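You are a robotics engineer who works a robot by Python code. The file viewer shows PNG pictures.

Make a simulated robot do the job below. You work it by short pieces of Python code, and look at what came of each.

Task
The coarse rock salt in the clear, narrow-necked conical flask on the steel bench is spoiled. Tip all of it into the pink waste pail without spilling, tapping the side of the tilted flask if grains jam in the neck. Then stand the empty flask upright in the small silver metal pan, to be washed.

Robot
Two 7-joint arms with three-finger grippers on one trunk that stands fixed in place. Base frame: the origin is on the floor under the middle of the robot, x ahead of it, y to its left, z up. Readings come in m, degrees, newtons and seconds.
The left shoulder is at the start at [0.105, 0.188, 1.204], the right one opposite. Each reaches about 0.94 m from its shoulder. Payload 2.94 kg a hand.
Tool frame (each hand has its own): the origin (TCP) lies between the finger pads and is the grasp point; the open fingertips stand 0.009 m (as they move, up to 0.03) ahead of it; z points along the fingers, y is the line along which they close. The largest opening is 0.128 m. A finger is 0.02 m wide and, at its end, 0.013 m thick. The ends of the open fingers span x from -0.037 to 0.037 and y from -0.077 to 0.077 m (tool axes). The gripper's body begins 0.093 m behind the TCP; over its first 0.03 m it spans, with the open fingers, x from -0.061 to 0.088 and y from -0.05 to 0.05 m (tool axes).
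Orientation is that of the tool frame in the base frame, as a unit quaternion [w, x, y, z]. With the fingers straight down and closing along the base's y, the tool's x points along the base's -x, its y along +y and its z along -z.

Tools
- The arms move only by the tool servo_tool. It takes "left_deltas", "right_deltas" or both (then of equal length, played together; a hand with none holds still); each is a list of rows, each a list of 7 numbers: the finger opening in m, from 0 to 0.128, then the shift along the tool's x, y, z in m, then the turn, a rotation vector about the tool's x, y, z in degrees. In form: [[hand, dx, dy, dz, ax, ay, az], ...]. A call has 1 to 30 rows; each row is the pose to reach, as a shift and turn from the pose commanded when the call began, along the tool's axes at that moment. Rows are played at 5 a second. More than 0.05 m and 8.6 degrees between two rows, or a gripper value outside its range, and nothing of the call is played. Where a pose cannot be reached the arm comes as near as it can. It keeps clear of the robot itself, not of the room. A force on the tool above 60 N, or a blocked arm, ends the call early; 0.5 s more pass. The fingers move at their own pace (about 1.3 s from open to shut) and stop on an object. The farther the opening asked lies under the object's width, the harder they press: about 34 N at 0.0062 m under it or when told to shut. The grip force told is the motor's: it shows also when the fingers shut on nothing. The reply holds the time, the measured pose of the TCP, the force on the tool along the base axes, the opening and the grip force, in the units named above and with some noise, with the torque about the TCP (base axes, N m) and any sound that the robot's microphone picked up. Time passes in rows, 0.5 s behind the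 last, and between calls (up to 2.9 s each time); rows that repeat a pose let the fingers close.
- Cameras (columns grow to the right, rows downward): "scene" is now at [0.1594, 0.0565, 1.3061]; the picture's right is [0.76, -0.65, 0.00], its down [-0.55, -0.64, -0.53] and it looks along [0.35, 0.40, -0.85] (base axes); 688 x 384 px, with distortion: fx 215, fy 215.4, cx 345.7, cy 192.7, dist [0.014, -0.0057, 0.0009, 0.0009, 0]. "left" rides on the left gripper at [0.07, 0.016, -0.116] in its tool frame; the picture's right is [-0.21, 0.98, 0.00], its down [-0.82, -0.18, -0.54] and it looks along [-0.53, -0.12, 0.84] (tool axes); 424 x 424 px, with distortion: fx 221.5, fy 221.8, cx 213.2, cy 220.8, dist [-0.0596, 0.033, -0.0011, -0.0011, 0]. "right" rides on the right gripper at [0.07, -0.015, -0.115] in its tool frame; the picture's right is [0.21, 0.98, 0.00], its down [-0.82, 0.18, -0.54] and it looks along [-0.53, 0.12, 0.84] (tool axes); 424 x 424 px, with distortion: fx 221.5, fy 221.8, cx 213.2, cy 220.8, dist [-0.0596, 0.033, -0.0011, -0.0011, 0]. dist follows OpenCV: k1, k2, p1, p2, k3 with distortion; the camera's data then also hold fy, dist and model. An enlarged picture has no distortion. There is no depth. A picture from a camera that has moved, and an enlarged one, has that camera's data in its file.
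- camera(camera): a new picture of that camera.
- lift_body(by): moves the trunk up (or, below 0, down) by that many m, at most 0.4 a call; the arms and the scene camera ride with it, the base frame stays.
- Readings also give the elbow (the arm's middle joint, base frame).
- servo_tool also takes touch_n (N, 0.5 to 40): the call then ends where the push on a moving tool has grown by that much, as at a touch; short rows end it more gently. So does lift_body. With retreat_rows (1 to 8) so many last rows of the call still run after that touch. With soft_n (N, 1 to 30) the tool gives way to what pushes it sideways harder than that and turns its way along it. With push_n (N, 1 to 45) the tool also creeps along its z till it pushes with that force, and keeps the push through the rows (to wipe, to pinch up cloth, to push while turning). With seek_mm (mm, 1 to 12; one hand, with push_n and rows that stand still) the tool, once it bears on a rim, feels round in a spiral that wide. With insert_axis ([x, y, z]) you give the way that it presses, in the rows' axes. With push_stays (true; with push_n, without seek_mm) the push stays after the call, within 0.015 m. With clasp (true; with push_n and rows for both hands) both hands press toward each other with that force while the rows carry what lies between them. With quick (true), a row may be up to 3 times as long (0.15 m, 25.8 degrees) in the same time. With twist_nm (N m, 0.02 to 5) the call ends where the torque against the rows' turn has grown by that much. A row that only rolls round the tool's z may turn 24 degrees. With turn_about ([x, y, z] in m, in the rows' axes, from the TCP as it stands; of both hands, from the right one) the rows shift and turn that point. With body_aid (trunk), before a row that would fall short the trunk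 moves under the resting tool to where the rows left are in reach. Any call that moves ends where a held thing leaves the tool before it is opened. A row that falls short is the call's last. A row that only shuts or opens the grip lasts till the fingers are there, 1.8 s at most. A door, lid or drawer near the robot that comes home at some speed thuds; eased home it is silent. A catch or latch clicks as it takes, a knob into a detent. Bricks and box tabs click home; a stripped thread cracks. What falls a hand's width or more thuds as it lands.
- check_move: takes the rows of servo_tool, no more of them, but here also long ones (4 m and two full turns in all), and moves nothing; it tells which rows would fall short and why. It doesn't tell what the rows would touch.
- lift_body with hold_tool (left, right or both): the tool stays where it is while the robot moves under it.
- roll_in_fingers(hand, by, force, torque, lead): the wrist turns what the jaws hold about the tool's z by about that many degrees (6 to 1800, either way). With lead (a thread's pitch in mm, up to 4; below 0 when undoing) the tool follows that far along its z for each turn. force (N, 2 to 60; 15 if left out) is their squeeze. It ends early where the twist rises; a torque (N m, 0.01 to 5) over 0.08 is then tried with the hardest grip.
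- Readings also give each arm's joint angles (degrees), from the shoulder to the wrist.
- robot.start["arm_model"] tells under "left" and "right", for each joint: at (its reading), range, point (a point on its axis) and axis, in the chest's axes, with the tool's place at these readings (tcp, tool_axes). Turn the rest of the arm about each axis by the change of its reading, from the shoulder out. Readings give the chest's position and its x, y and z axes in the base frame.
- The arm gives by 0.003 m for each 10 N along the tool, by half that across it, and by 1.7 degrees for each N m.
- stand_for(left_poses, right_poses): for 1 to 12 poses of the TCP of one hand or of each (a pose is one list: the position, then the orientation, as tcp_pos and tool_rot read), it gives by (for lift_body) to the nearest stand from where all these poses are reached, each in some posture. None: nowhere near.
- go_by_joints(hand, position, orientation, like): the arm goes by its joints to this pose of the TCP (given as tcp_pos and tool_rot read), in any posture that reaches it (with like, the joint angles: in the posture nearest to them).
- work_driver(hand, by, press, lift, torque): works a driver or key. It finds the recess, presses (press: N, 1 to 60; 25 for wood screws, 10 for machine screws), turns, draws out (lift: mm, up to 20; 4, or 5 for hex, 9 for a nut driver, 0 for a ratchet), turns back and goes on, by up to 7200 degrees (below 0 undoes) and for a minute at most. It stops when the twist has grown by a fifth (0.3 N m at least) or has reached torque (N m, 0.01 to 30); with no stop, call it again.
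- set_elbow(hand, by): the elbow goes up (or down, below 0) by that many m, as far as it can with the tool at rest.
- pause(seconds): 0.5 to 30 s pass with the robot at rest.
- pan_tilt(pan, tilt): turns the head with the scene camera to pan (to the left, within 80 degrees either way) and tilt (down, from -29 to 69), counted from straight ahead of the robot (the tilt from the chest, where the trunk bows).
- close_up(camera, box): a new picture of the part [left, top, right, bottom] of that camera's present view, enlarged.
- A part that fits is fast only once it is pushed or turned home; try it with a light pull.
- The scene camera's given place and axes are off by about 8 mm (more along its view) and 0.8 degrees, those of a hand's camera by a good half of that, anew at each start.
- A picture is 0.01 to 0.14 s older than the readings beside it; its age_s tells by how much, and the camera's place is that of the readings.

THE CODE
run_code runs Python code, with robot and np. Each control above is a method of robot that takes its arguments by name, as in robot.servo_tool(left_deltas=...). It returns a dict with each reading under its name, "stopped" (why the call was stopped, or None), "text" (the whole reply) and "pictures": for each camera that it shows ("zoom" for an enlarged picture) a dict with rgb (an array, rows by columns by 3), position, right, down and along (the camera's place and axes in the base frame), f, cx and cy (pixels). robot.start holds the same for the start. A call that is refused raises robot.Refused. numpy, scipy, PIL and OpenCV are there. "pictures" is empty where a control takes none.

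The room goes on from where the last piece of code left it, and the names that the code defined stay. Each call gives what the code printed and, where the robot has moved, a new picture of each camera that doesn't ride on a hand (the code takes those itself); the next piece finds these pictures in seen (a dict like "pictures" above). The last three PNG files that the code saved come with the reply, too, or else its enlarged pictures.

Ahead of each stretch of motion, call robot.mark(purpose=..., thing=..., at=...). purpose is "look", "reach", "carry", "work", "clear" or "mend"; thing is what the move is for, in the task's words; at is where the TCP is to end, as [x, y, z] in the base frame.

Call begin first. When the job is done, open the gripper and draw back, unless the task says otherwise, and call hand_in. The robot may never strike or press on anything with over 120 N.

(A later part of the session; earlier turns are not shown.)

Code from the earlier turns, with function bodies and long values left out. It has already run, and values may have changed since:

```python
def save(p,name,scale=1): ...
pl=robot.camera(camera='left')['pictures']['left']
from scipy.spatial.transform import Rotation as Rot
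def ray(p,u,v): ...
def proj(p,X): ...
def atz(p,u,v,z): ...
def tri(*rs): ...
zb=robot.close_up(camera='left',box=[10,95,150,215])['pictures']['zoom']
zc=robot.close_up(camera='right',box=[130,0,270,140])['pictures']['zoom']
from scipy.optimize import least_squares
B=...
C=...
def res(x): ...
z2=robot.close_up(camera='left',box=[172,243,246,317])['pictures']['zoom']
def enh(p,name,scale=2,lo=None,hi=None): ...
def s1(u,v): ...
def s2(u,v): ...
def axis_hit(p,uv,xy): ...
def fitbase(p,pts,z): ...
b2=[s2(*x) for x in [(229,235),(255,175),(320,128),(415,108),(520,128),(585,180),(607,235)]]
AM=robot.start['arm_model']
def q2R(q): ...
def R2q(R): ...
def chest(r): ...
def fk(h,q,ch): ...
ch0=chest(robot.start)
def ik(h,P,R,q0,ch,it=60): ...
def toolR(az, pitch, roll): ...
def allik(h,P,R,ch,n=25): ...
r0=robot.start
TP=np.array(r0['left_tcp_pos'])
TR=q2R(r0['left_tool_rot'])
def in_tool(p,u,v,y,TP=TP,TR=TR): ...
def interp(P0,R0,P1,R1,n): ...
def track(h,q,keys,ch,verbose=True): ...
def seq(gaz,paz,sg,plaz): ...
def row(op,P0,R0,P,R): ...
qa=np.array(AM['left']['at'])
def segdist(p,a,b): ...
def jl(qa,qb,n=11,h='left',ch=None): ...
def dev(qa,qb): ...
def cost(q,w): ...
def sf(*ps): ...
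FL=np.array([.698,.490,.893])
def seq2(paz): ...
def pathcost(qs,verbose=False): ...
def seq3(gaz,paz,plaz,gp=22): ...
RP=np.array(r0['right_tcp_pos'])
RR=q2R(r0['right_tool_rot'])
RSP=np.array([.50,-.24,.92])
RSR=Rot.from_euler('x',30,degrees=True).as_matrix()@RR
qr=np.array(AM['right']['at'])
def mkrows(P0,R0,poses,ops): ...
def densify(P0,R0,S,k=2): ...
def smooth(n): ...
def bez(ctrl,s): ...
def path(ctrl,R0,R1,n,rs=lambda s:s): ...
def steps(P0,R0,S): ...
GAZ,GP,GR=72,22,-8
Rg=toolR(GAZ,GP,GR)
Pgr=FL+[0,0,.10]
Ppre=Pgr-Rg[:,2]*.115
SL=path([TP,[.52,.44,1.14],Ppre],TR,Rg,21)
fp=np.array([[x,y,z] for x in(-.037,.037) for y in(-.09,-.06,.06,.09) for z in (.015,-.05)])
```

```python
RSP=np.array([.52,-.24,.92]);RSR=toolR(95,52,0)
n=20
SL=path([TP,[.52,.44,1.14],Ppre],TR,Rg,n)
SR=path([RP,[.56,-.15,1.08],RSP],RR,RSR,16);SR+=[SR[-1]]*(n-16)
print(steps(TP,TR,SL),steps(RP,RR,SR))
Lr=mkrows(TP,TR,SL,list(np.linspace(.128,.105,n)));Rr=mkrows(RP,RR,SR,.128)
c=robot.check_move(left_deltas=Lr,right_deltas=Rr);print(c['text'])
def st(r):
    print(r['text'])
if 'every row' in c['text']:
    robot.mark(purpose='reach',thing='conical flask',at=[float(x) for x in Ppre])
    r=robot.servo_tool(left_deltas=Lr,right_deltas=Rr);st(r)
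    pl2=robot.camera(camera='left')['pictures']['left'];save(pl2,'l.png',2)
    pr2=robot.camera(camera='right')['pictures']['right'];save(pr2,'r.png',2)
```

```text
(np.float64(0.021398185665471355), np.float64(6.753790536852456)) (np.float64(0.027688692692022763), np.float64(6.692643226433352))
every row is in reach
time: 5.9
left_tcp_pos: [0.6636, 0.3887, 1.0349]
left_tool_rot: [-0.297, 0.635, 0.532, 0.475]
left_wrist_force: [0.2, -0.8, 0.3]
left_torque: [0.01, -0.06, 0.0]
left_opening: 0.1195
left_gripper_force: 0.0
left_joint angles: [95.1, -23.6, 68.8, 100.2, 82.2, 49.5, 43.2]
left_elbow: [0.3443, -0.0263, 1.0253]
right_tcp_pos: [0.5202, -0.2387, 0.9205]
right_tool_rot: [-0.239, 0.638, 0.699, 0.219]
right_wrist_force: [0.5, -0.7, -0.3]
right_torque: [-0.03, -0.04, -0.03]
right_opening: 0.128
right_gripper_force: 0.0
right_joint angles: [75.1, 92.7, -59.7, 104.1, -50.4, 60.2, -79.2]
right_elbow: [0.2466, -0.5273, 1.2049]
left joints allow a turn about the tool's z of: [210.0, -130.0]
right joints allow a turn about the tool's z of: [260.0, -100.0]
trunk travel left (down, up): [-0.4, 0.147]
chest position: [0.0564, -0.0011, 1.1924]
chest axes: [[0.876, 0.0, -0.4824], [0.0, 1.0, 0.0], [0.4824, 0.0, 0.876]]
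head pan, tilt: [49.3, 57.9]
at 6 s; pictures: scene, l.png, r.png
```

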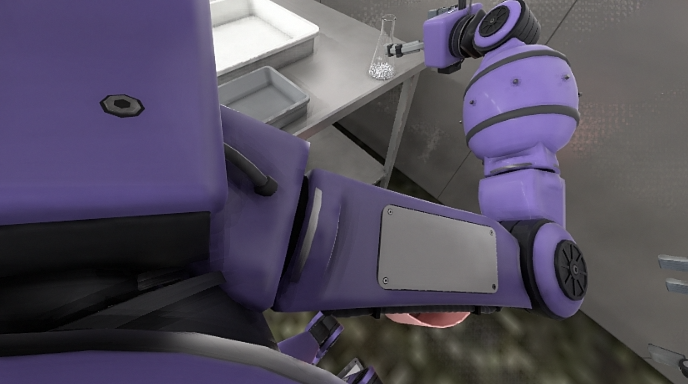

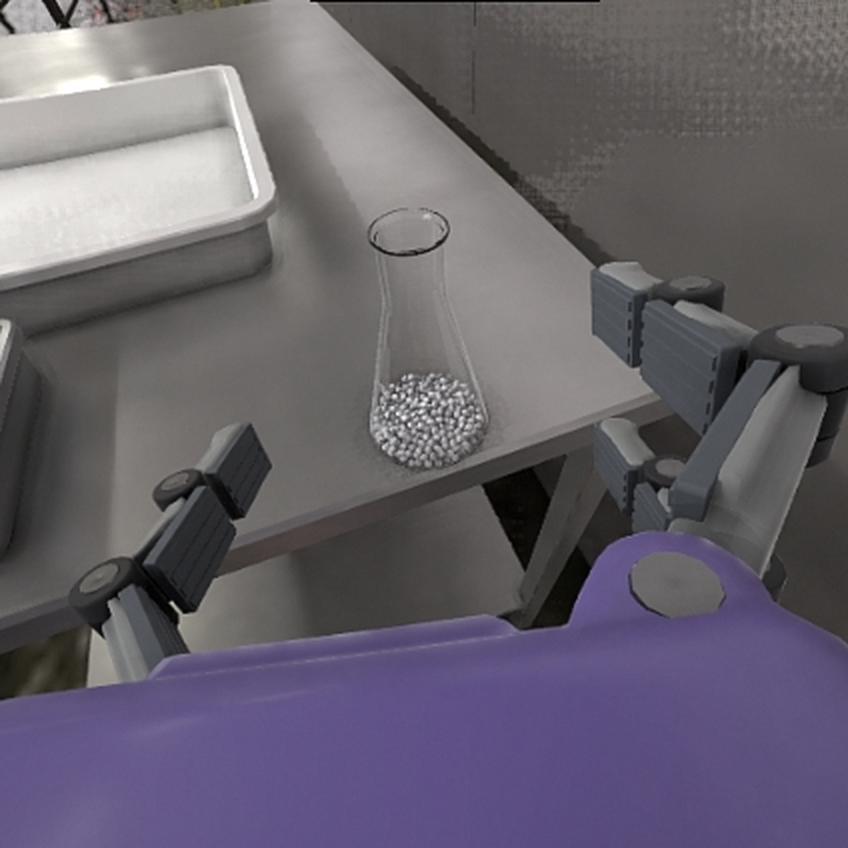

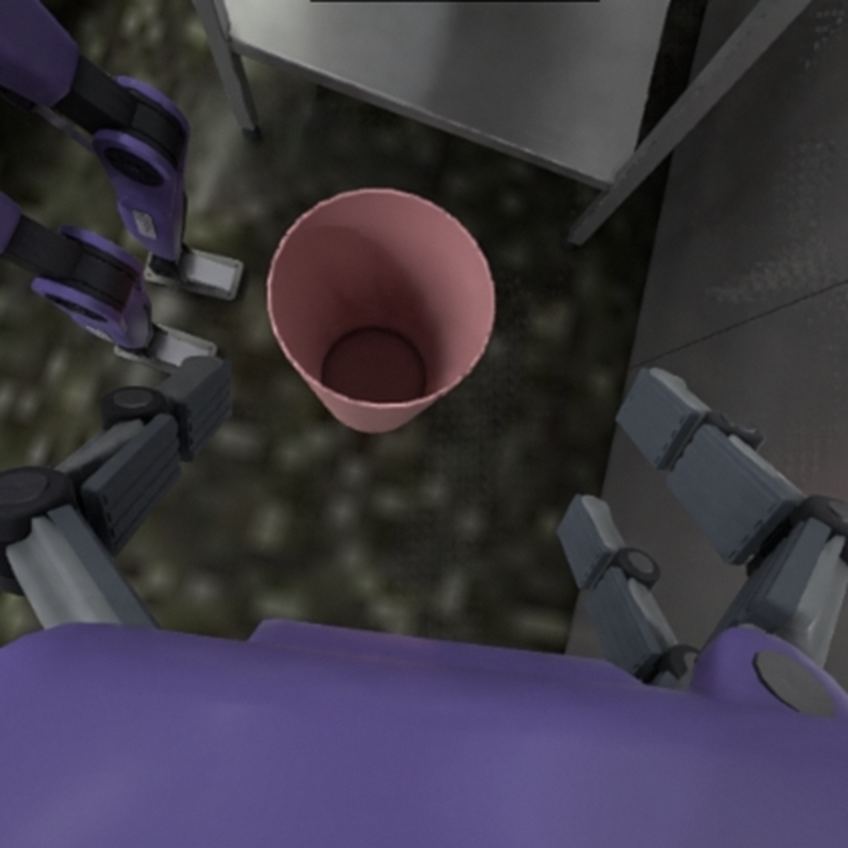

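```python
rl=robot.close_up(camera='left',box=[140,95,290,245]);z6=rl['pictures']['zoom'];enh(z6,'z6.png',2)
ps2=seen['scene']
z7=robot.close_up(camera='scene',box=[205,30,335,140])['pictures']['zoom'];enh(z7,'z7.png',2)
print(rl['text'])
```

```text
2.77 times; it has an f, cx and cy of its own
at 6 s; pictures: z6.png, z7.png
```

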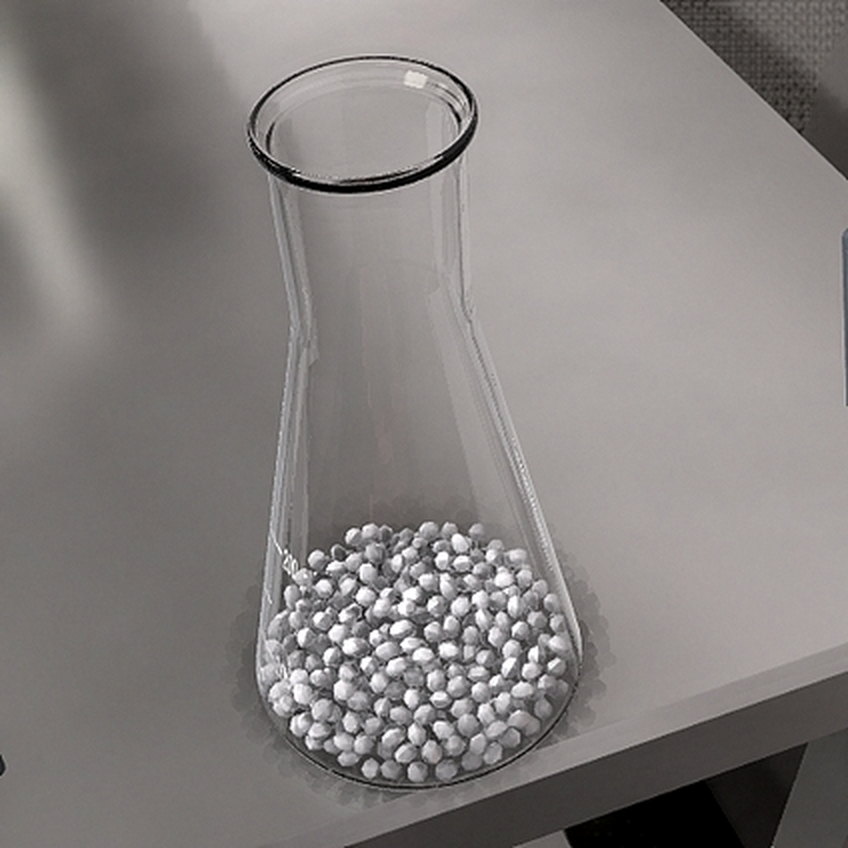

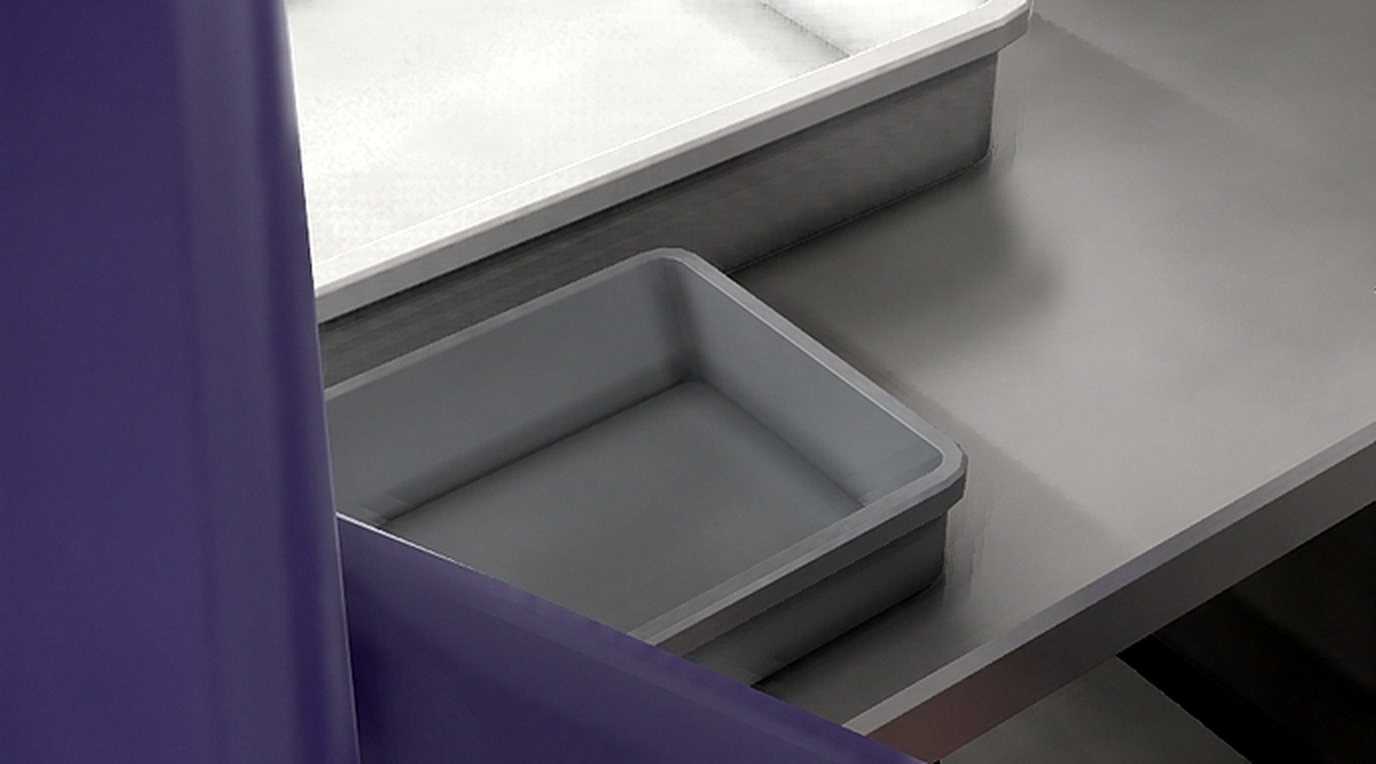

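```python
b6=[s2(*x) for x in [(254,680),(275,730),(335,772),(420,788),(500,770),(562,718),(583,655)]]
lip=[s2(*x) for x in [(247,135),(270,88),(320,63),(380,55),(440,68),(479,110),(455,158),(400,186),(340,193),(280,177)]]
for z in (0.88,.885,.89,0.895,0.90,.905):
    c6=fitbase(z6,b6,z+.004);c2=fitbase(z2,b2,z+.004)
    hs=np.arange(1.0,1.08,.001);cs=np.array([fitbase(z6,lip,h) for h in hs]);i=np.argmin(np.hypot(cs[:,0]-c6[0],cs[:,1]-c6[1]))
    print(z,c6,c2,'lip',hs[i].round(3),cs[i],[np.round(axis_hit(z6,s2(*x),c6[:2]),4) for x in [(290,335),(472,320)]])
# hand camera offset from the pad corners (first picture, fully open)
obs=[((235,432),(.01,-.064,.009)),((258,476),(-.01,-.064,.009)),((611,270),(.037,.064,.009)),((611,335),(.017,.064,.009)),((611,430),(-.017,.064,.009)),((611,478),(-.037,.064,.009))]
def adj(p,x,P,R):
    q=dict(p);D=R@Rot.from_rotvec(x[3:]).as_matrix()@R.T
    q['position']=p['position']+R@x[:3]
    for k in('right','down','along'):q[k]=D@p[k]
    return q
def rr_(x):
    q=adj(pl,x,TP,TR)
    e=[(proj(q,TP+TR@np.array(X))[0]-np.array(uv)/2)/2.5 for uv,X in obs]
    return np.r_[np.ravel(e),x[:3]/.004,x[3:]/np.radians(.45)]
s=least_squares(rr_,np.zeros(6),x_scale=.005);xc=s.x;print(xc[:3],np.degrees(xc[3:]),np.round(s.fun,1))
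P1=np.array(r['left_tcp_pos']);R1=q2R(r['left_tool_rot'])
z6a=adj(z6,xc,P1,R1);z2a=adj(z2,xc,TP,TR)
for z in (.885,.89,0.895,0.90,.905):print(z,fitbase(z6a,b6,z+.004),fitbase(z2a,b2,z+.004))
```

```text
0.88 [0.6982 0.5106 0.0447] [0.7093 0.4873 0.0429] lip 1.032 [0.6984 0.5097 0.021 ] [array([0.0185, 0.9903]), array([0.0181, 0.9889])]
0.885 [0.6972 0.5068 0.0439] [0.7046 0.4885 0.0424] lip 1.034 [0.6975 0.5062 0.0207] [array([0.0182, 0.9933]), array([0.0178, 0.9919])]
0.89 [0.6962 0.5029 0.043 ] [0.6999 0.4897 0.0419] lip 1.036 [0.6965 0.5027 0.0203] [array([0.0178, 0.9962]), array([0.0174, 0.9949])]
0.895 [0.6951 0.4991 0.0422] [0.6952 0.4908 0.0414] lip 1.038 [0.6956 0.4992 0.0199] [array([0.0175, 0.9992]), array([0.0171, 0.9979])]
0.9 [0.6941 0.4953 0.0413] [0.6904 0.492  0.0408] lip 1.04 [0.6946 0.4957 0.0196] [array([0.0171, 1.0022]), array([0.0167, 1.0009])]
0.905 [0.6931 0.4915 0.0405] [0.6857 0.4932 0.0403] lip 1.042 [0.6937 0.4921 0.0192] [array([0.0167, 1.0051]), array([0.0164, 1.0039])]
[ 0.0029  0.0013 -0.0045] [ 0.0452  0.0465 -0.0316] [-0.5  0.1 -0.3  0.3  0.3 -0.1  0.3  0.3  0.1 -0.   0.  -0.6  0.7  0.3
 -1.1  0.1  0.1 -0.1]
0.885 [0.6979 0.5074 0.0447] [0.7054 0.4886 0.0428]
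0.89 [0.6968 0.5036 0.0438] [0.7007 0.4898 0.0423]
0.895 [0.6958 0.4997 0.043 ] [0.696  0.491  0.0418]
0.9 [0.6948 0.4959 0.0421] [0.6913 0.4922 0.0413]
0.905 [0.6938 0.4921 0.0412] [0.6866 0.4933 0.0408]
at 6 s; pictures: none, as the robot has not moved
```

```python
FL=np.array([.6935,.4945,.900])
GAZ,GP,GR=72,25,-8
Rg2=toolR(GAZ,GP,GR);Pg2=FL+[0,0,.092]-Rg2[:,2]*.008
cmdL=(Ppre.copy(),Rg.copy());cmdR=(RSP.copy(),RSR.copy())
S=path([cmdL[0],Pg2-Rg2[:,2]*.05,Pg2],cmdL[1],Rg2,8,rs=lambda s:min(1,s*1.6))
Lr=mkrows(*cmdL,S,list(np.linspace(.105,.095,8)));print(steps(*cmdL,S))
c=robot.check_move(left_deltas=Lr);print(c['text'])
if 'every row' in c['text']:
    robot.mark(purpose='reach',thing='conical flask',at=[float(x) for x in Pg2])
    r=robot.servo_tool(left_deltas=Lr);st(r);cmdL=(Pg2,Rg2);print(Pg2,R2q(Rg2))
    pl3=robot.camera(camera='left')['pictures']['left'];save(pl3,'l.png',2)
    z8=robot.close_up(camera='scene',box=[345,0,435,90])['pictures']['zoom'];enh(z8,'z8.png',2)
```

```text
(np.float64(0.01678381609030997), np.float64(0.7013442431326727))
every row is in reach
time: 8.4
left_tcp_pos: [0.693, 0.4884, 0.9964]
left_tool_rot: [-0.287, 0.645, 0.544, 0.455]
left_wrist_force: [-0.2, -0.4, 0.1]
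left_torque: [0.01, 0.01, 0.01]
left_opening: 0.0998
left_gripper_force: 0.0
left_joint angles: [93.3, -9.4, 73.1, 90.0, 92.8, 47.4, 38.8]
left_elbow: [0.3962, 0.0518, 1.0164]
right_tcp_pos: [0.5202, -0.2387, 0.9205]
right_tool_rot: [-0.239, 0.638, 0.699, 0.219]
right_wrist_force: [-0.3, -0.3, -0.5]
right_torque: [0.02, -0.02, 0.01]
right_opening: 0.128
right_gripper_force: 0.1
right_joint angles: [75.1, 92.8, -59.6, 104.2, -50.4, 60.3, -79.2]
right_elbow: [0.2434, -0.5287, 1.2044]
left joints allow a turn about the tool's z of: [210.0, -130.0]
trunk travel left (down, up): [-0.4, 0.147]
chest position: [0.0566, -0.0011, 1.1917]
chest axes: [[0.8755, 0.0, -0.4833], [0.0, 1.0, 0.0], [0.4833, 0.0, 0.8755]]
head pan, tilt: [49.3, 57.9]
[0.6913 0.4876 0.9954] [-0.284725413127938, 0.6460753304390418, 0.5421215714841392, 0.4556559099241172]
at 8 s; pictures: scene, l.png, z8.png
```

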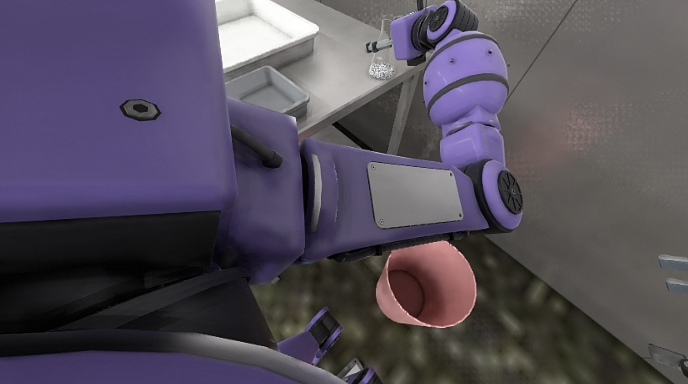

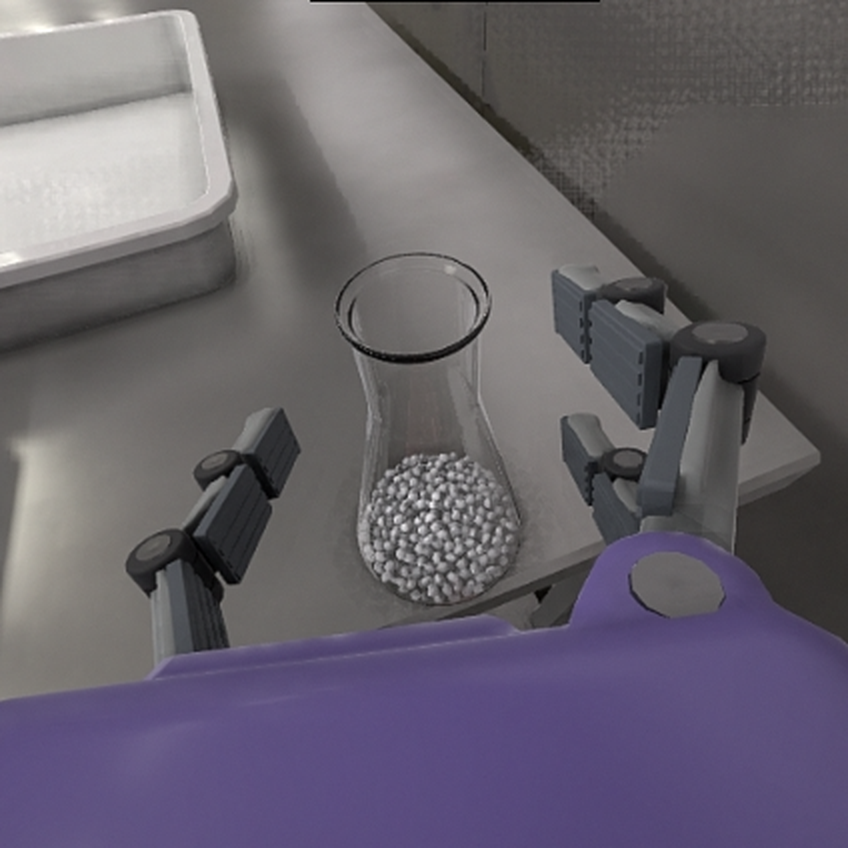

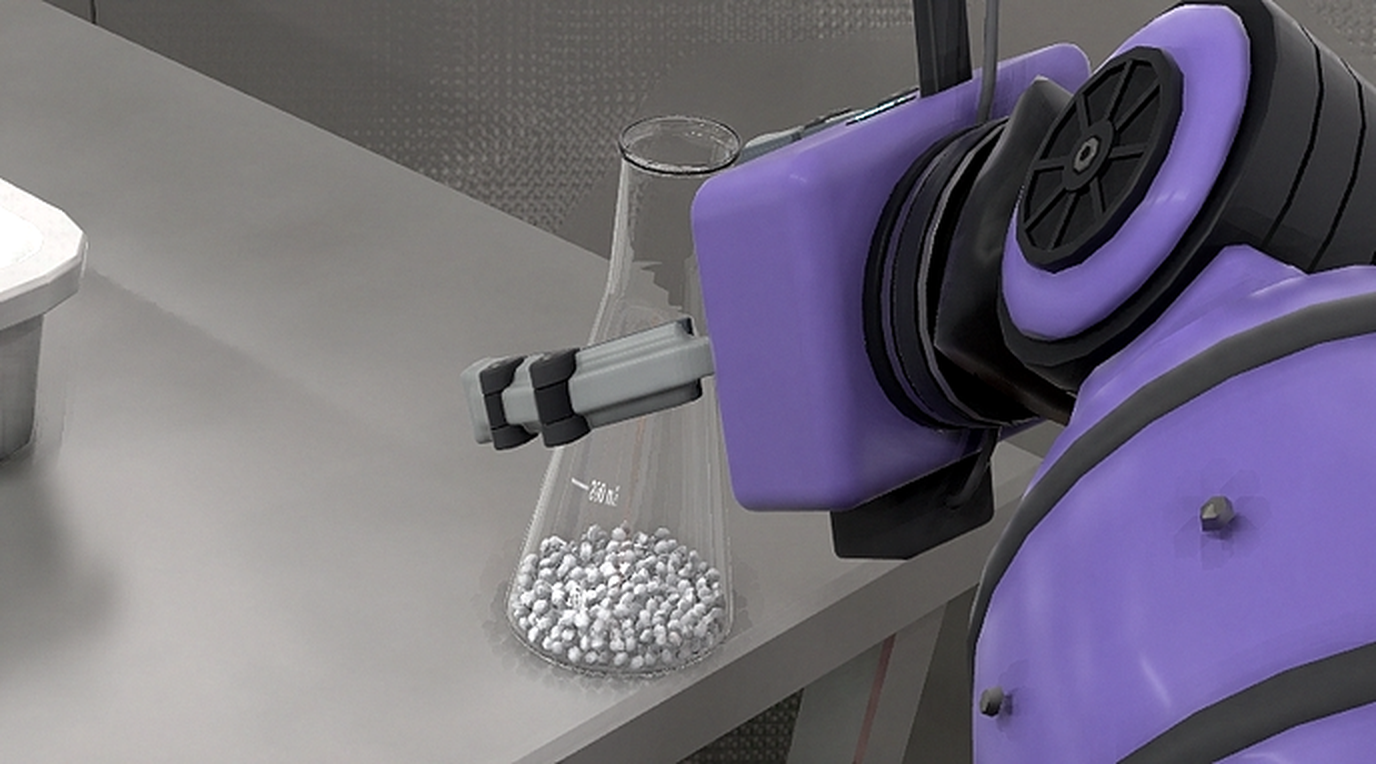

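```python
P2=np.array(r['left_tcp_pos']);R2=q2R(r['left_tool_rot'])
lip3=[s2(*x) for x in [(334,307),(345,280),(380,259),(420,252),(465,263),(492,298),(478,335),(445,356),(405,363),(360,348)]]
base3=[s2(*x) for x in [(357,540),(372,577),(400,598),(438,605),(485,592),(513,560),(521,527)]]
for nm,pp,pz in (('raw',pl3,z6),('adj',adj(pl3,xc,P2,R2),z6a)):
    for h in (1.036,1.04,1.044,1.048):
        a=fitbase(pp,lip3,h);b=fitbase(pz,lip,h);print(nm,h,a,b,'tool',R2.T@(np.r_[a[:2],h]-P2))
    for h in (.899,.904,.909):
        a=fitbase(pp,base3,h);print(nm,'base',h,a,fitbase(pz,b6,h),R2.T@(np.r_[a[:2],h]-P2))
```

```text
raw 1.036 [0.6963 0.5025 0.0201] [0.6965 0.5027 0.0203] tool [ 0.0418  0.0047 -0.0036]
raw 1.04 [0.6952 0.4979 0.019 ] [0.6946 0.4957 0.0196] tool [ 0.0433  0.0052 -0.0096]
raw 1.044 [0.694  0.4932 0.0179] [0.6927 0.4886 0.0188] tool [ 0.0449  0.0058 -0.0156]
raw 1.048 [0.6929 0.4886 0.0168] [0.6909 0.4816 0.0181] tool [ 0.0464  0.0063 -0.0217]
raw base 0.899 [0.6951 0.5002 0.0418] [0.6951 0.4991 0.0422] [-0.0823 -0.013   0.0519]
raw base 0.904 [0.6946 0.4982 0.0409] [0.6941 0.4953 0.0413] [-0.0787 -0.0124  0.0479]
raw base 0.909 [0.6941 0.4962 0.0399] [0.6931 0.4915 0.0405] [-0.075  -0.0117  0.044 ]
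adj 1.036 [0.6976 0.5052 0.0214] [0.6984 0.5079 0.0212] tool [ 0.0429  0.0053 -0.0009]
adj 1.04 [0.6965 0.5005 0.0203] [0.6965 0.5008 0.0204] tool [ 0.0445  0.0058 -0.007 ]
adj 1.044 [0.6953 0.4959 0.0192] [0.6946 0.4938 0.0197] tool [ 0.046   0.0063 -0.013 ]
adj 1.048 [0.6942 0.4912 0.0181] [0.6928 0.4867 0.0189] tool [ 0.0476  0.0069 -0.019 ]
adj base 0.899 [0.6955 0.4993 0.0428] [0.6958 0.4997 0.043 ] [-0.0827 -0.0124  0.0512]
adj base 0.904 [0.695  0.4973 0.0418] [0.6948 0.4959 0.0421] [-0.0791 -0.0118  0.0473]
adj base 0.909 [0.6945 0.4953 0.0408] [0.6938 0.4921 0.0412] [-0.0754 -0.0111  0.0433]
at 8 s; pictures: none, as the robot has not moved
```

```python
Pg3=cmdL[0]+Rg2@np.array([0.001,-0.0005,0.005])
S=[((cmdL[0]+Pg3)/2,Rg2)]+[(Pg3,Rg2)]*5
Lr=mkrows(*cmdL,S,[.085,.07,.055,.045,.036,.036])
robot.mark(purpose='reach',thing='conical flask',at=[float(x) for x in Pg3])
r=robot.servo_tool(left_deltas=Lr);st(r);cmdL=(Pg3,Rg2)
pl4=robot.camera(camera='left')['pictures']['left'];save(pl4,'l.png',2)
z8=robot.close_up(camera='scene',box=[345,0,435,90])['pictures']['zoom'];enh(z8,'z8.png',2)
```

```text
time: 10.3
left_tcp_pos: [0.6944, 0.4925, 0.9946]
left_tool_rot: [-0.282, 0.646, 0.542, 0.457]
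left_wrist_force: [0.7, -0.4, 0.1]
left_mean force: [0.21, 0.04, 0.32]
left_torque: [-0.05, -0.07, 0.01]
left_opening: 0.0484
left_gripper_force: 33.6
left_joint angles: [93.2, -9.0, 73.4, 90.0, 94.0, 46.8, 37.8]
left_elbow: [0.3963, 0.0589, 1.0144]
right_tcp_pos: [0.5201, -0.2387, 0.9205]
right_tool_rot: [-0.239, 0.638, 0.699, 0.219]
right_wrist_force: [-0.2, -0.5, -0.5]
right_mean force: [0.13, -0.02, 0.04]
right_torque: [0.04, 0.01, -0.03]
right_opening: 0.128
right_gripper_force: 0.0
right_joint angles: [75.1, 92.8, -59.6, 104.2, -50.4, 60.3, -79.2]
right_elbow: [0.2434, -0.5287, 1.2044]
left joints allow a turn about the tool's z of: [210.0, -130.0]
trunk travel left (down, up): [-0.4, 0.147]
chest position: [0.0565, -0.0011, 1.1917]
chest axes: [[0.8755, 0.0, -0.4832], [0.0, 1.0, 0.0], [0.4832, 0.0, 0.8755]]
head pan, tilt: [49.3, 57.9]
at 10 s; pictures: scene, l.png, z8.png
```

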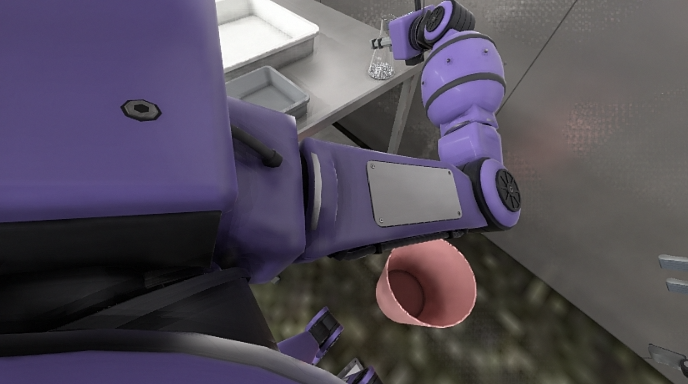

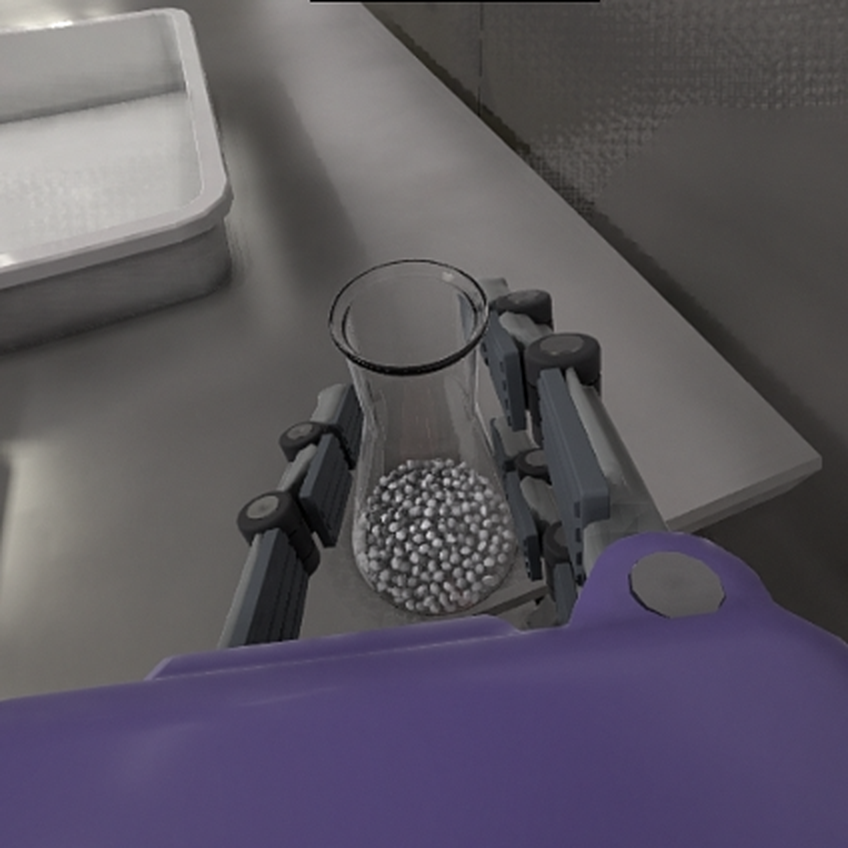

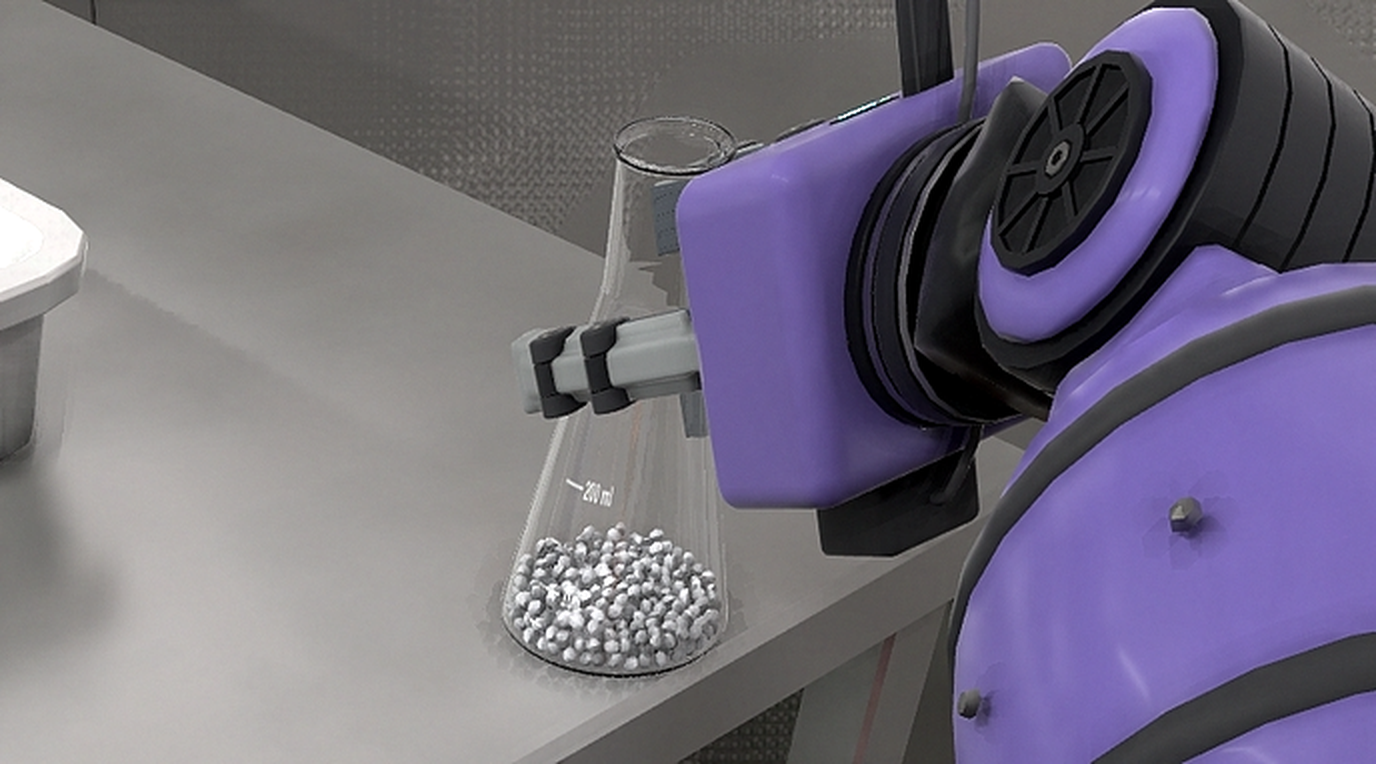

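```python
def ik2(h,P,R,q0,ch,it=30,w=None):
    q=np.array(q0,float);rg=np.array(AM[h]['range']);w0=np.ones(7) if w is None else np.array(w,float)
    for k in range(it):
        p,Rr,pts,axs=fk(h,q,ch)
        e=np.r_[P-p,0.3*Rot.from_matrix(R@Rr.T).as_rotvec()]
        if np.linalg.norm(e)<2e-4:break
        J=np.vstack([np.cross(axs,p-pts).T,0.3*axs.T]);w=w0.copy()
        for _ in range(3):
            dq=np.degrees(w*(J.T@np.linalg.solve((J*w)@J.T+1e-5*np.eye(6),e)))
            bad=((q+dq<rg[:,0])&(dq<0))|((q+dq>rg[:,1])&(dq>0))
            if not (bad&(w>1e-3)).any():break
            w[bad]=1e-4
        s=np.abs(dq).max()
        if s>10:dq*=10/s
        q=np.clip(q+dq,rg[:,0],rg[:,1])
    return q,np.linalg.norm(e),pts[3]
def sim(h,q,S,every=100):
    for i,(p,R) in enumerate(S):
        q,e,el=ik2(h,p,R,q,ch0)
        if (i+1)%every==0 or i==len(S)-1:print('  ',i,np.round(q),el,round(e,4))
    return q
sim('left',qa,SL);sim('right',qr,SR)
D=[(268,290),(283,238),(325,201),(380,188),(435,203),(478,247),(495,305),(482,355),(440,396),(385,407),(330,392),(287,350)]
def res(x):
    r=[]
    for p,P in((zb,B),(zc,C),(pr2,D)):
        for u,v in P:
            X=atz(p,u/2,v/2,x[2]); r.append(np.hypot(X[0]-x[0],X[1]-x[1])-x[3])
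    return r
s=least_squares(res,[.5,0,.4,.15]);print(s.x,np.abs(s.fun).max());PAIL=s.x
qL=np.array(r['left_joint angles'])
for paz in (20,0,-20):
    Pov=np.array([.49,.02,.69]);Rov=toolR(paz,25,-8)
    S=path([cmdL[0],cmdL[0]+[0,-.02,.12],[.66,.22,1.08],[.54,.08,.9],Pov],cmdL[1],Rov,24)
    S2=[(Pov+[0,0,-.03*k/6],toolR(paz,25-30*k/6,-8+165*k/6)) for k in range(1,7)]
    print(paz,steps(*cmdL,S));sim('left',qL,S+S2,3)
    print(robot.check_move(left_deltas=mkrows(*cmdL,S+S2,.036))['text'])
```

```text
19 [ 92. -22.  64. 100.  85.  53.  43.] [ 0.3454 -0.0151  1.0108] 0.0001
   19 [ 56.  87. -34. 103. -59.  68. -73.] [ 0.2328 -0.5337  1.1538] 0.0002
[ 0.4713 -0.0242  0.4983  0.1486] 0.0066980416952927
20 (np.float64(0.04369291723692735), np.float64(2.532631989090211))
   2 [ 95. -11.  73.  95.  99.  47.  29.] [0.3938 0.0418 1.0268] 0.0
   5 [ 98. -18.  72. 105. 105.  48.  16.] [ 0.373 -0.002  1.037] 0.0
   8 [ 79. -22.  45. 114. 114.  63.  17.] [ 0.3141 -0.0007  0.9617] 0.0
   11 [ 59. -21.  18. 120. 117.  74.  26.] [0.237  0.0246 0.8915] 0.0
   14 [ 39. -22.  -2. 122. 116.  72.  36.] [0.1403 0.0325 0.8573] 0.0
   17 [ 21. -21. -17. 117. 111.  62.  51.] [0.0466 0.0502 0.8471] 0.0
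   20 [ 12. -16. -24. 106. 105.  53.  69.] [-0.0034  0.0837  0.8431] 0.0
   23 [ 12. -13. -25.  97. 101.  49.  79.] [-0.0085  0.1013  0.8389] 0.0
   26 [ 17.  -5. -31.  84.  80.  56.  25.] [0.021  0.1408 0.824 ] 0.0
   29 [ 23.  -7. -29.  64.  58.  67. -34.] [0.0564 0.1289 0.8217] 0.0
every row is in reach
0 (np.float64(0.04369291723692735), np.float64(3.506721215663374))
   2 [ 95. -11.  74.  96. 101.  46.  26.] [0.3929 0.0405 1.0263] 0.0
   5 [ 97. -18.  72. 107. 113.  48.   8.] [ 0.3712 -0.002   1.034 ] 0.0
   8 [ 80. -23.  49. 118. 124.  62.   5.] [ 0.3113 -0.0056  0.9633] 0.0002
   11 [ 57. -22.  21. 126. 130.  71.  13.] [0.227  0.0225 0.8881] 0.0
   14 [ 35. -21.  -0. 129. 133.  67.  21.] [0.1216 0.0439 0.8494] 0.0
   17 [ 16. -20. -13. 125. 134.  51.  29.] [0.017  0.0618 0.8467] 0.0
   20 [  6. -15. -17. 114. 132.  33.  38.] [-0.0388  0.0944  0.8502] 0.0
   23 [  4. -13. -16. 106. 130.  23.  42.] [-0.047   0.1038  0.8504] 0.0
   26 [  8.  -4. -21.  93.  68.  24.  30.] [-0.0295  0.1568  0.8339] 0.0
   29 [ 14.  -3. -21.  74.  33.  43. -15.] [0.0076 0.1597 0.824 ] 0.0
every row is in reach
-20 (np.float64(0.04369291723692735), np.float64(4.480810442236536))
   2 [ 95. -11.  74.  97. 103.  46.  23.] [0.392  0.0395 1.0258] 0.0
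   5 [ 96. -18.  72. 110. 121.  49.  -0.] [0.3702 0.0004 1.0295] 0.0
   8 [ 79. -22.  50. 122. 134.  64.  -5.] [0.3117 0.0016 0.9575] 0.0
   11 [ 56. -21.  25. 131. 145.  73.   1.] [0.2257 0.0322 0.8821] 0.0
   14 [ 34. -22.   7. 134. 154.  66.   3.] [0.1151 0.0461 0.8479] 0.0
   17 [ 15. -10.  -9. 130. 162.  52.  11.] [0.0168 0.1229 0.8281] 0.0
   20 [ 10.   7. -20. 118. 162.  35.  26.] [-0.0119  0.2271  0.8278] 0.0
   23 [ 10.  11. -23. 110. 164.  25.  27.] [-0.0095  0.2493  0.8298] 0.0
   26 [  6.  -6.  -8.  96. 108. -12. -14.] [-0.0404  0.154   0.8378] 0.0
   29 [  13.  -21.   16.   79.  120.  -46. -123.] [0.0023 0.0715 0.8461] 0.0
every row is in reach
at 10 s; pictures: scene
```

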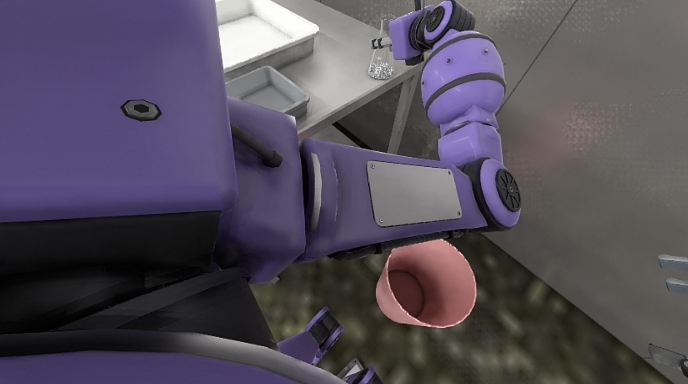

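```python
Mt=np.array([.044,.004,-.010]);Bt=np.array([-.082,-.0135,.046]);Ut=(Mt-Bt)/np.linalg.norm(Mt-Bt)
PAZ=10
def pourR(th): return toolR(PAZ,25-28*th/165,-8+th)
def tilt(R): return np.degrees(np.arccos((R@Ut)[2]))
Pov=np.array([.495,.035,.685])
n=26;ss=smooth(n)
ctrl=[cmdL[0],cmdL[0]+[0,-.01,.13],[.67,.22,1.08],[.55,.10,.9],Pov]
S=[]
for s in ss:
    az=72+(PAZ-72)*s;th=55*np.clip((s-.6)/.4,0,1)**1.5
    S.append((bez(ctrl,s),toolR(az,25-28*th/165,-8+th)))
print(steps(*cmdL,S))
for p,R in S[:12]+S[-1:]:print(p+R@Bt,round(tilt(R),1))
S2=[(np.array([.495,.03,.635]),pourR(th)) for th in (90,120,145,165)]
c=robot.check_move(left_deltas=mkrows(*cmdL,S+S2,.036));print(c['text'])
if 'every row' in c['text'] and steps(*cmdL,S)[1]<8.5:
    robot.mark(purpose='carry',thing='conical flask with the rock salt',at=[float(x) for x in Pov])
    r=robot.servo_tool(left_deltas=mkrows(*cmdL,S,.036));st(r);cmdL=S[-1]
    pl5=robot.camera(camera='left')['pictures']['left'];save(pl5,'l.png',2)
    pr5=robot.camera(camera='right')['pictures']['right'];save(pr5,'r.png',2)
```

```text
(np.float64(0.04064732841944784), np.float64(9.035015699211826))
[0.6924 0.4987 0.905 ] 1.2
[0.6924 0.4967 0.9144] 1.2
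[0.6923 0.492  0.9265] 1.2
[0.6916 0.4828 0.9398] 1.2
[0.69   0.468  0.9522] 1.2
[0.6875 0.4492 0.9609] 1.2
[0.684  0.4275 0.9658] 1.2
[0.6793 0.4034 0.9669] 1.2
[0.6736 0.3776 0.9644] 1.2
[0.6667 0.3505 0.9585] 1.2
[0.6588 0.3228 0.9492] 1.2
[0.6497 0.2947 0.9368] 1.2
[0.5144 0.1087 0.6282] 52.0
every row is in reach
at 10 s; pictures: scene
```

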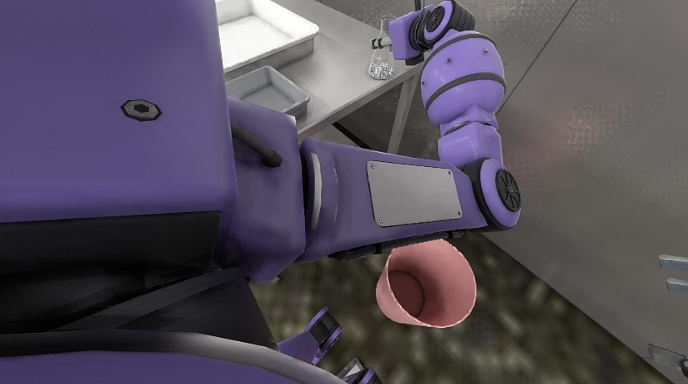

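```python
n=27;ss=smooth(n);S=[]
for s in ss:
    az=72+(PAZ-72)*s;th=45*np.clip((s-.6)/.4,0,1)**1.3
    S.append((bez(ctrl,s),toolR(az,25-28*th/165,-8+th)))
print(steps(*cmdL,S))
c=robot.check_move(left_deltas=mkrows(*cmdL,S,.036));print(c['text'])
if 'every row' in c['text'] and steps(*cmdL,S)[1]<8.5:
    robot.mark(purpose='carry',thing='conical flask with the rock salt',at=[float(x) for x in Pov])
    r=robot.servo_tool(left_deltas=mkrows(*cmdL,S,.036));st(r);cmdL=S[-1]
    pl5=robot.camera(camera='left')['pictures']['left'];save(pl5,'l.png',2)
    pr5=robot.camera(camera='right')['pictures']['right'];save(pr5,'r.png',2)
```

```text
(np.float64(0.03923250515173977), np.float64(6.9650622554811665))
every row is in reach
time: 13.7
left_tcp_pos: [0.6734, 0.3729, 1.0587]
left_tool_rot: [-0.202, 0.728, 0.426, 0.498]
left_wrist_force: [-1.2, 0.1, -0.5]
left_torque: [-0.02, 0.02, 0.06]
left_opening: 0.0354
left_gripper_force: 0.0
left_joint angles: [73.8, -10.7, 36.6, 112.7, 122.2, 72.7, 18.9]
left_elbow: [0.3331, 0.0678, 0.9297]
right_tcp_pos: [0.5204, -0.2384, 0.9203]
right_tool_rot: [-0.239, 0.638, 0.699, 0.219]
right_wrist_force: [0.3, -0.3, -0.6]
right_torque: [-0.02, 0.02, 0.01]
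right_opening: 0.128
right_gripper_force: 0.1
right_joint angles: [75.1, 92.7, -59.6, 104.1, -50.4, 60.2, -79.2]
right_elbow: [0.2434, -0.5287, 1.2044]
left joints allow a turn about the tool's z of: [230.0, -160.0]
trunk travel left (down, up): [-0.4, 0.147]
chest position: [0.0569, -0.0008, 1.192]
chest axes: [[0.8755, -0.0002, -0.4832], [0.0, 1.0, -0.0003], [0.4832, 0.0002, 0.8755]]
head pan, tilt: [49.3, 57.9]
stopped in row 11 (left hand): the held thing left the tool; the commanded pose is now the measured one
at 14 s; pictures: scene, l.png, r.png
```

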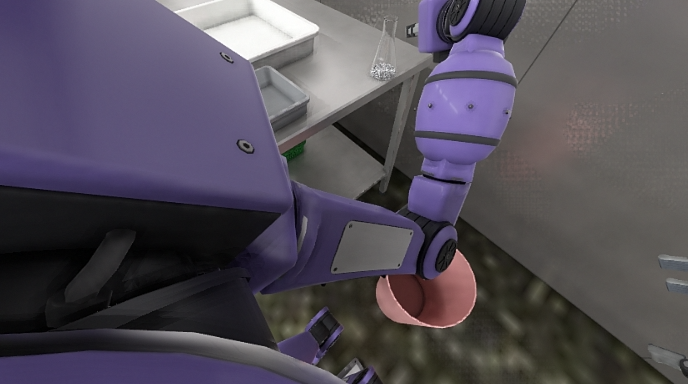

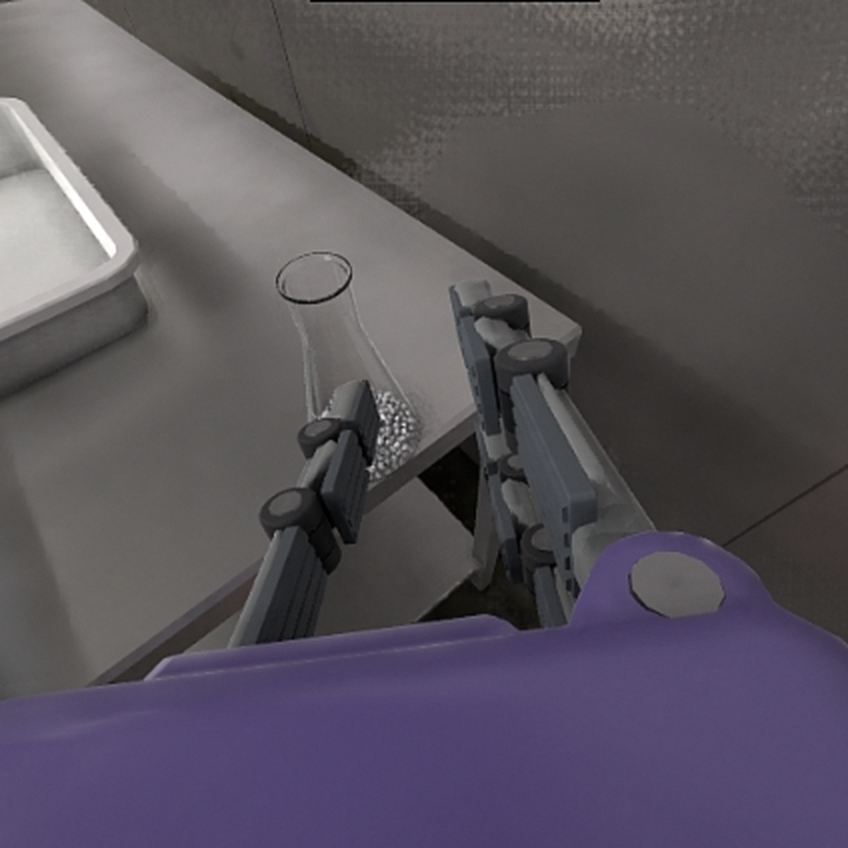

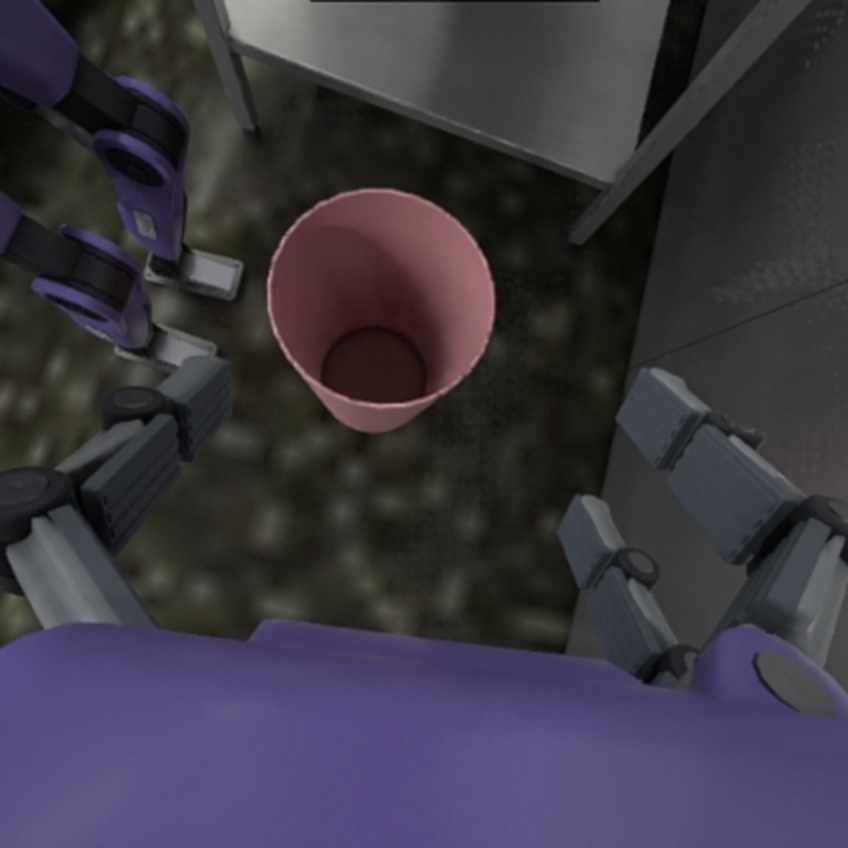

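```python
cmdL=(np.array(r['left_tcp_pos']),q2R(r['left_tool_rot']))
z9=robot.close_up(camera='left',box=[110,110,250,250])['pictures']['zoom'];enh(z9,'z9.png',2)
z10=robot.close_up(camera='scene',box=[350,8,420,84])['pictures']['zoom']
q=dict(z10);q['rgb']=np.asarray(z10['rgb'])[:,194:494];enh(q,'z10.png',3)
z11=robot.close_up(camera='scene',box=[380,0,520,78])['pictures']['zoom'];enh(z11,'z11.png',2)
```

```text
at 14 s; pictures: z9.png, z10.png, z11.png
```

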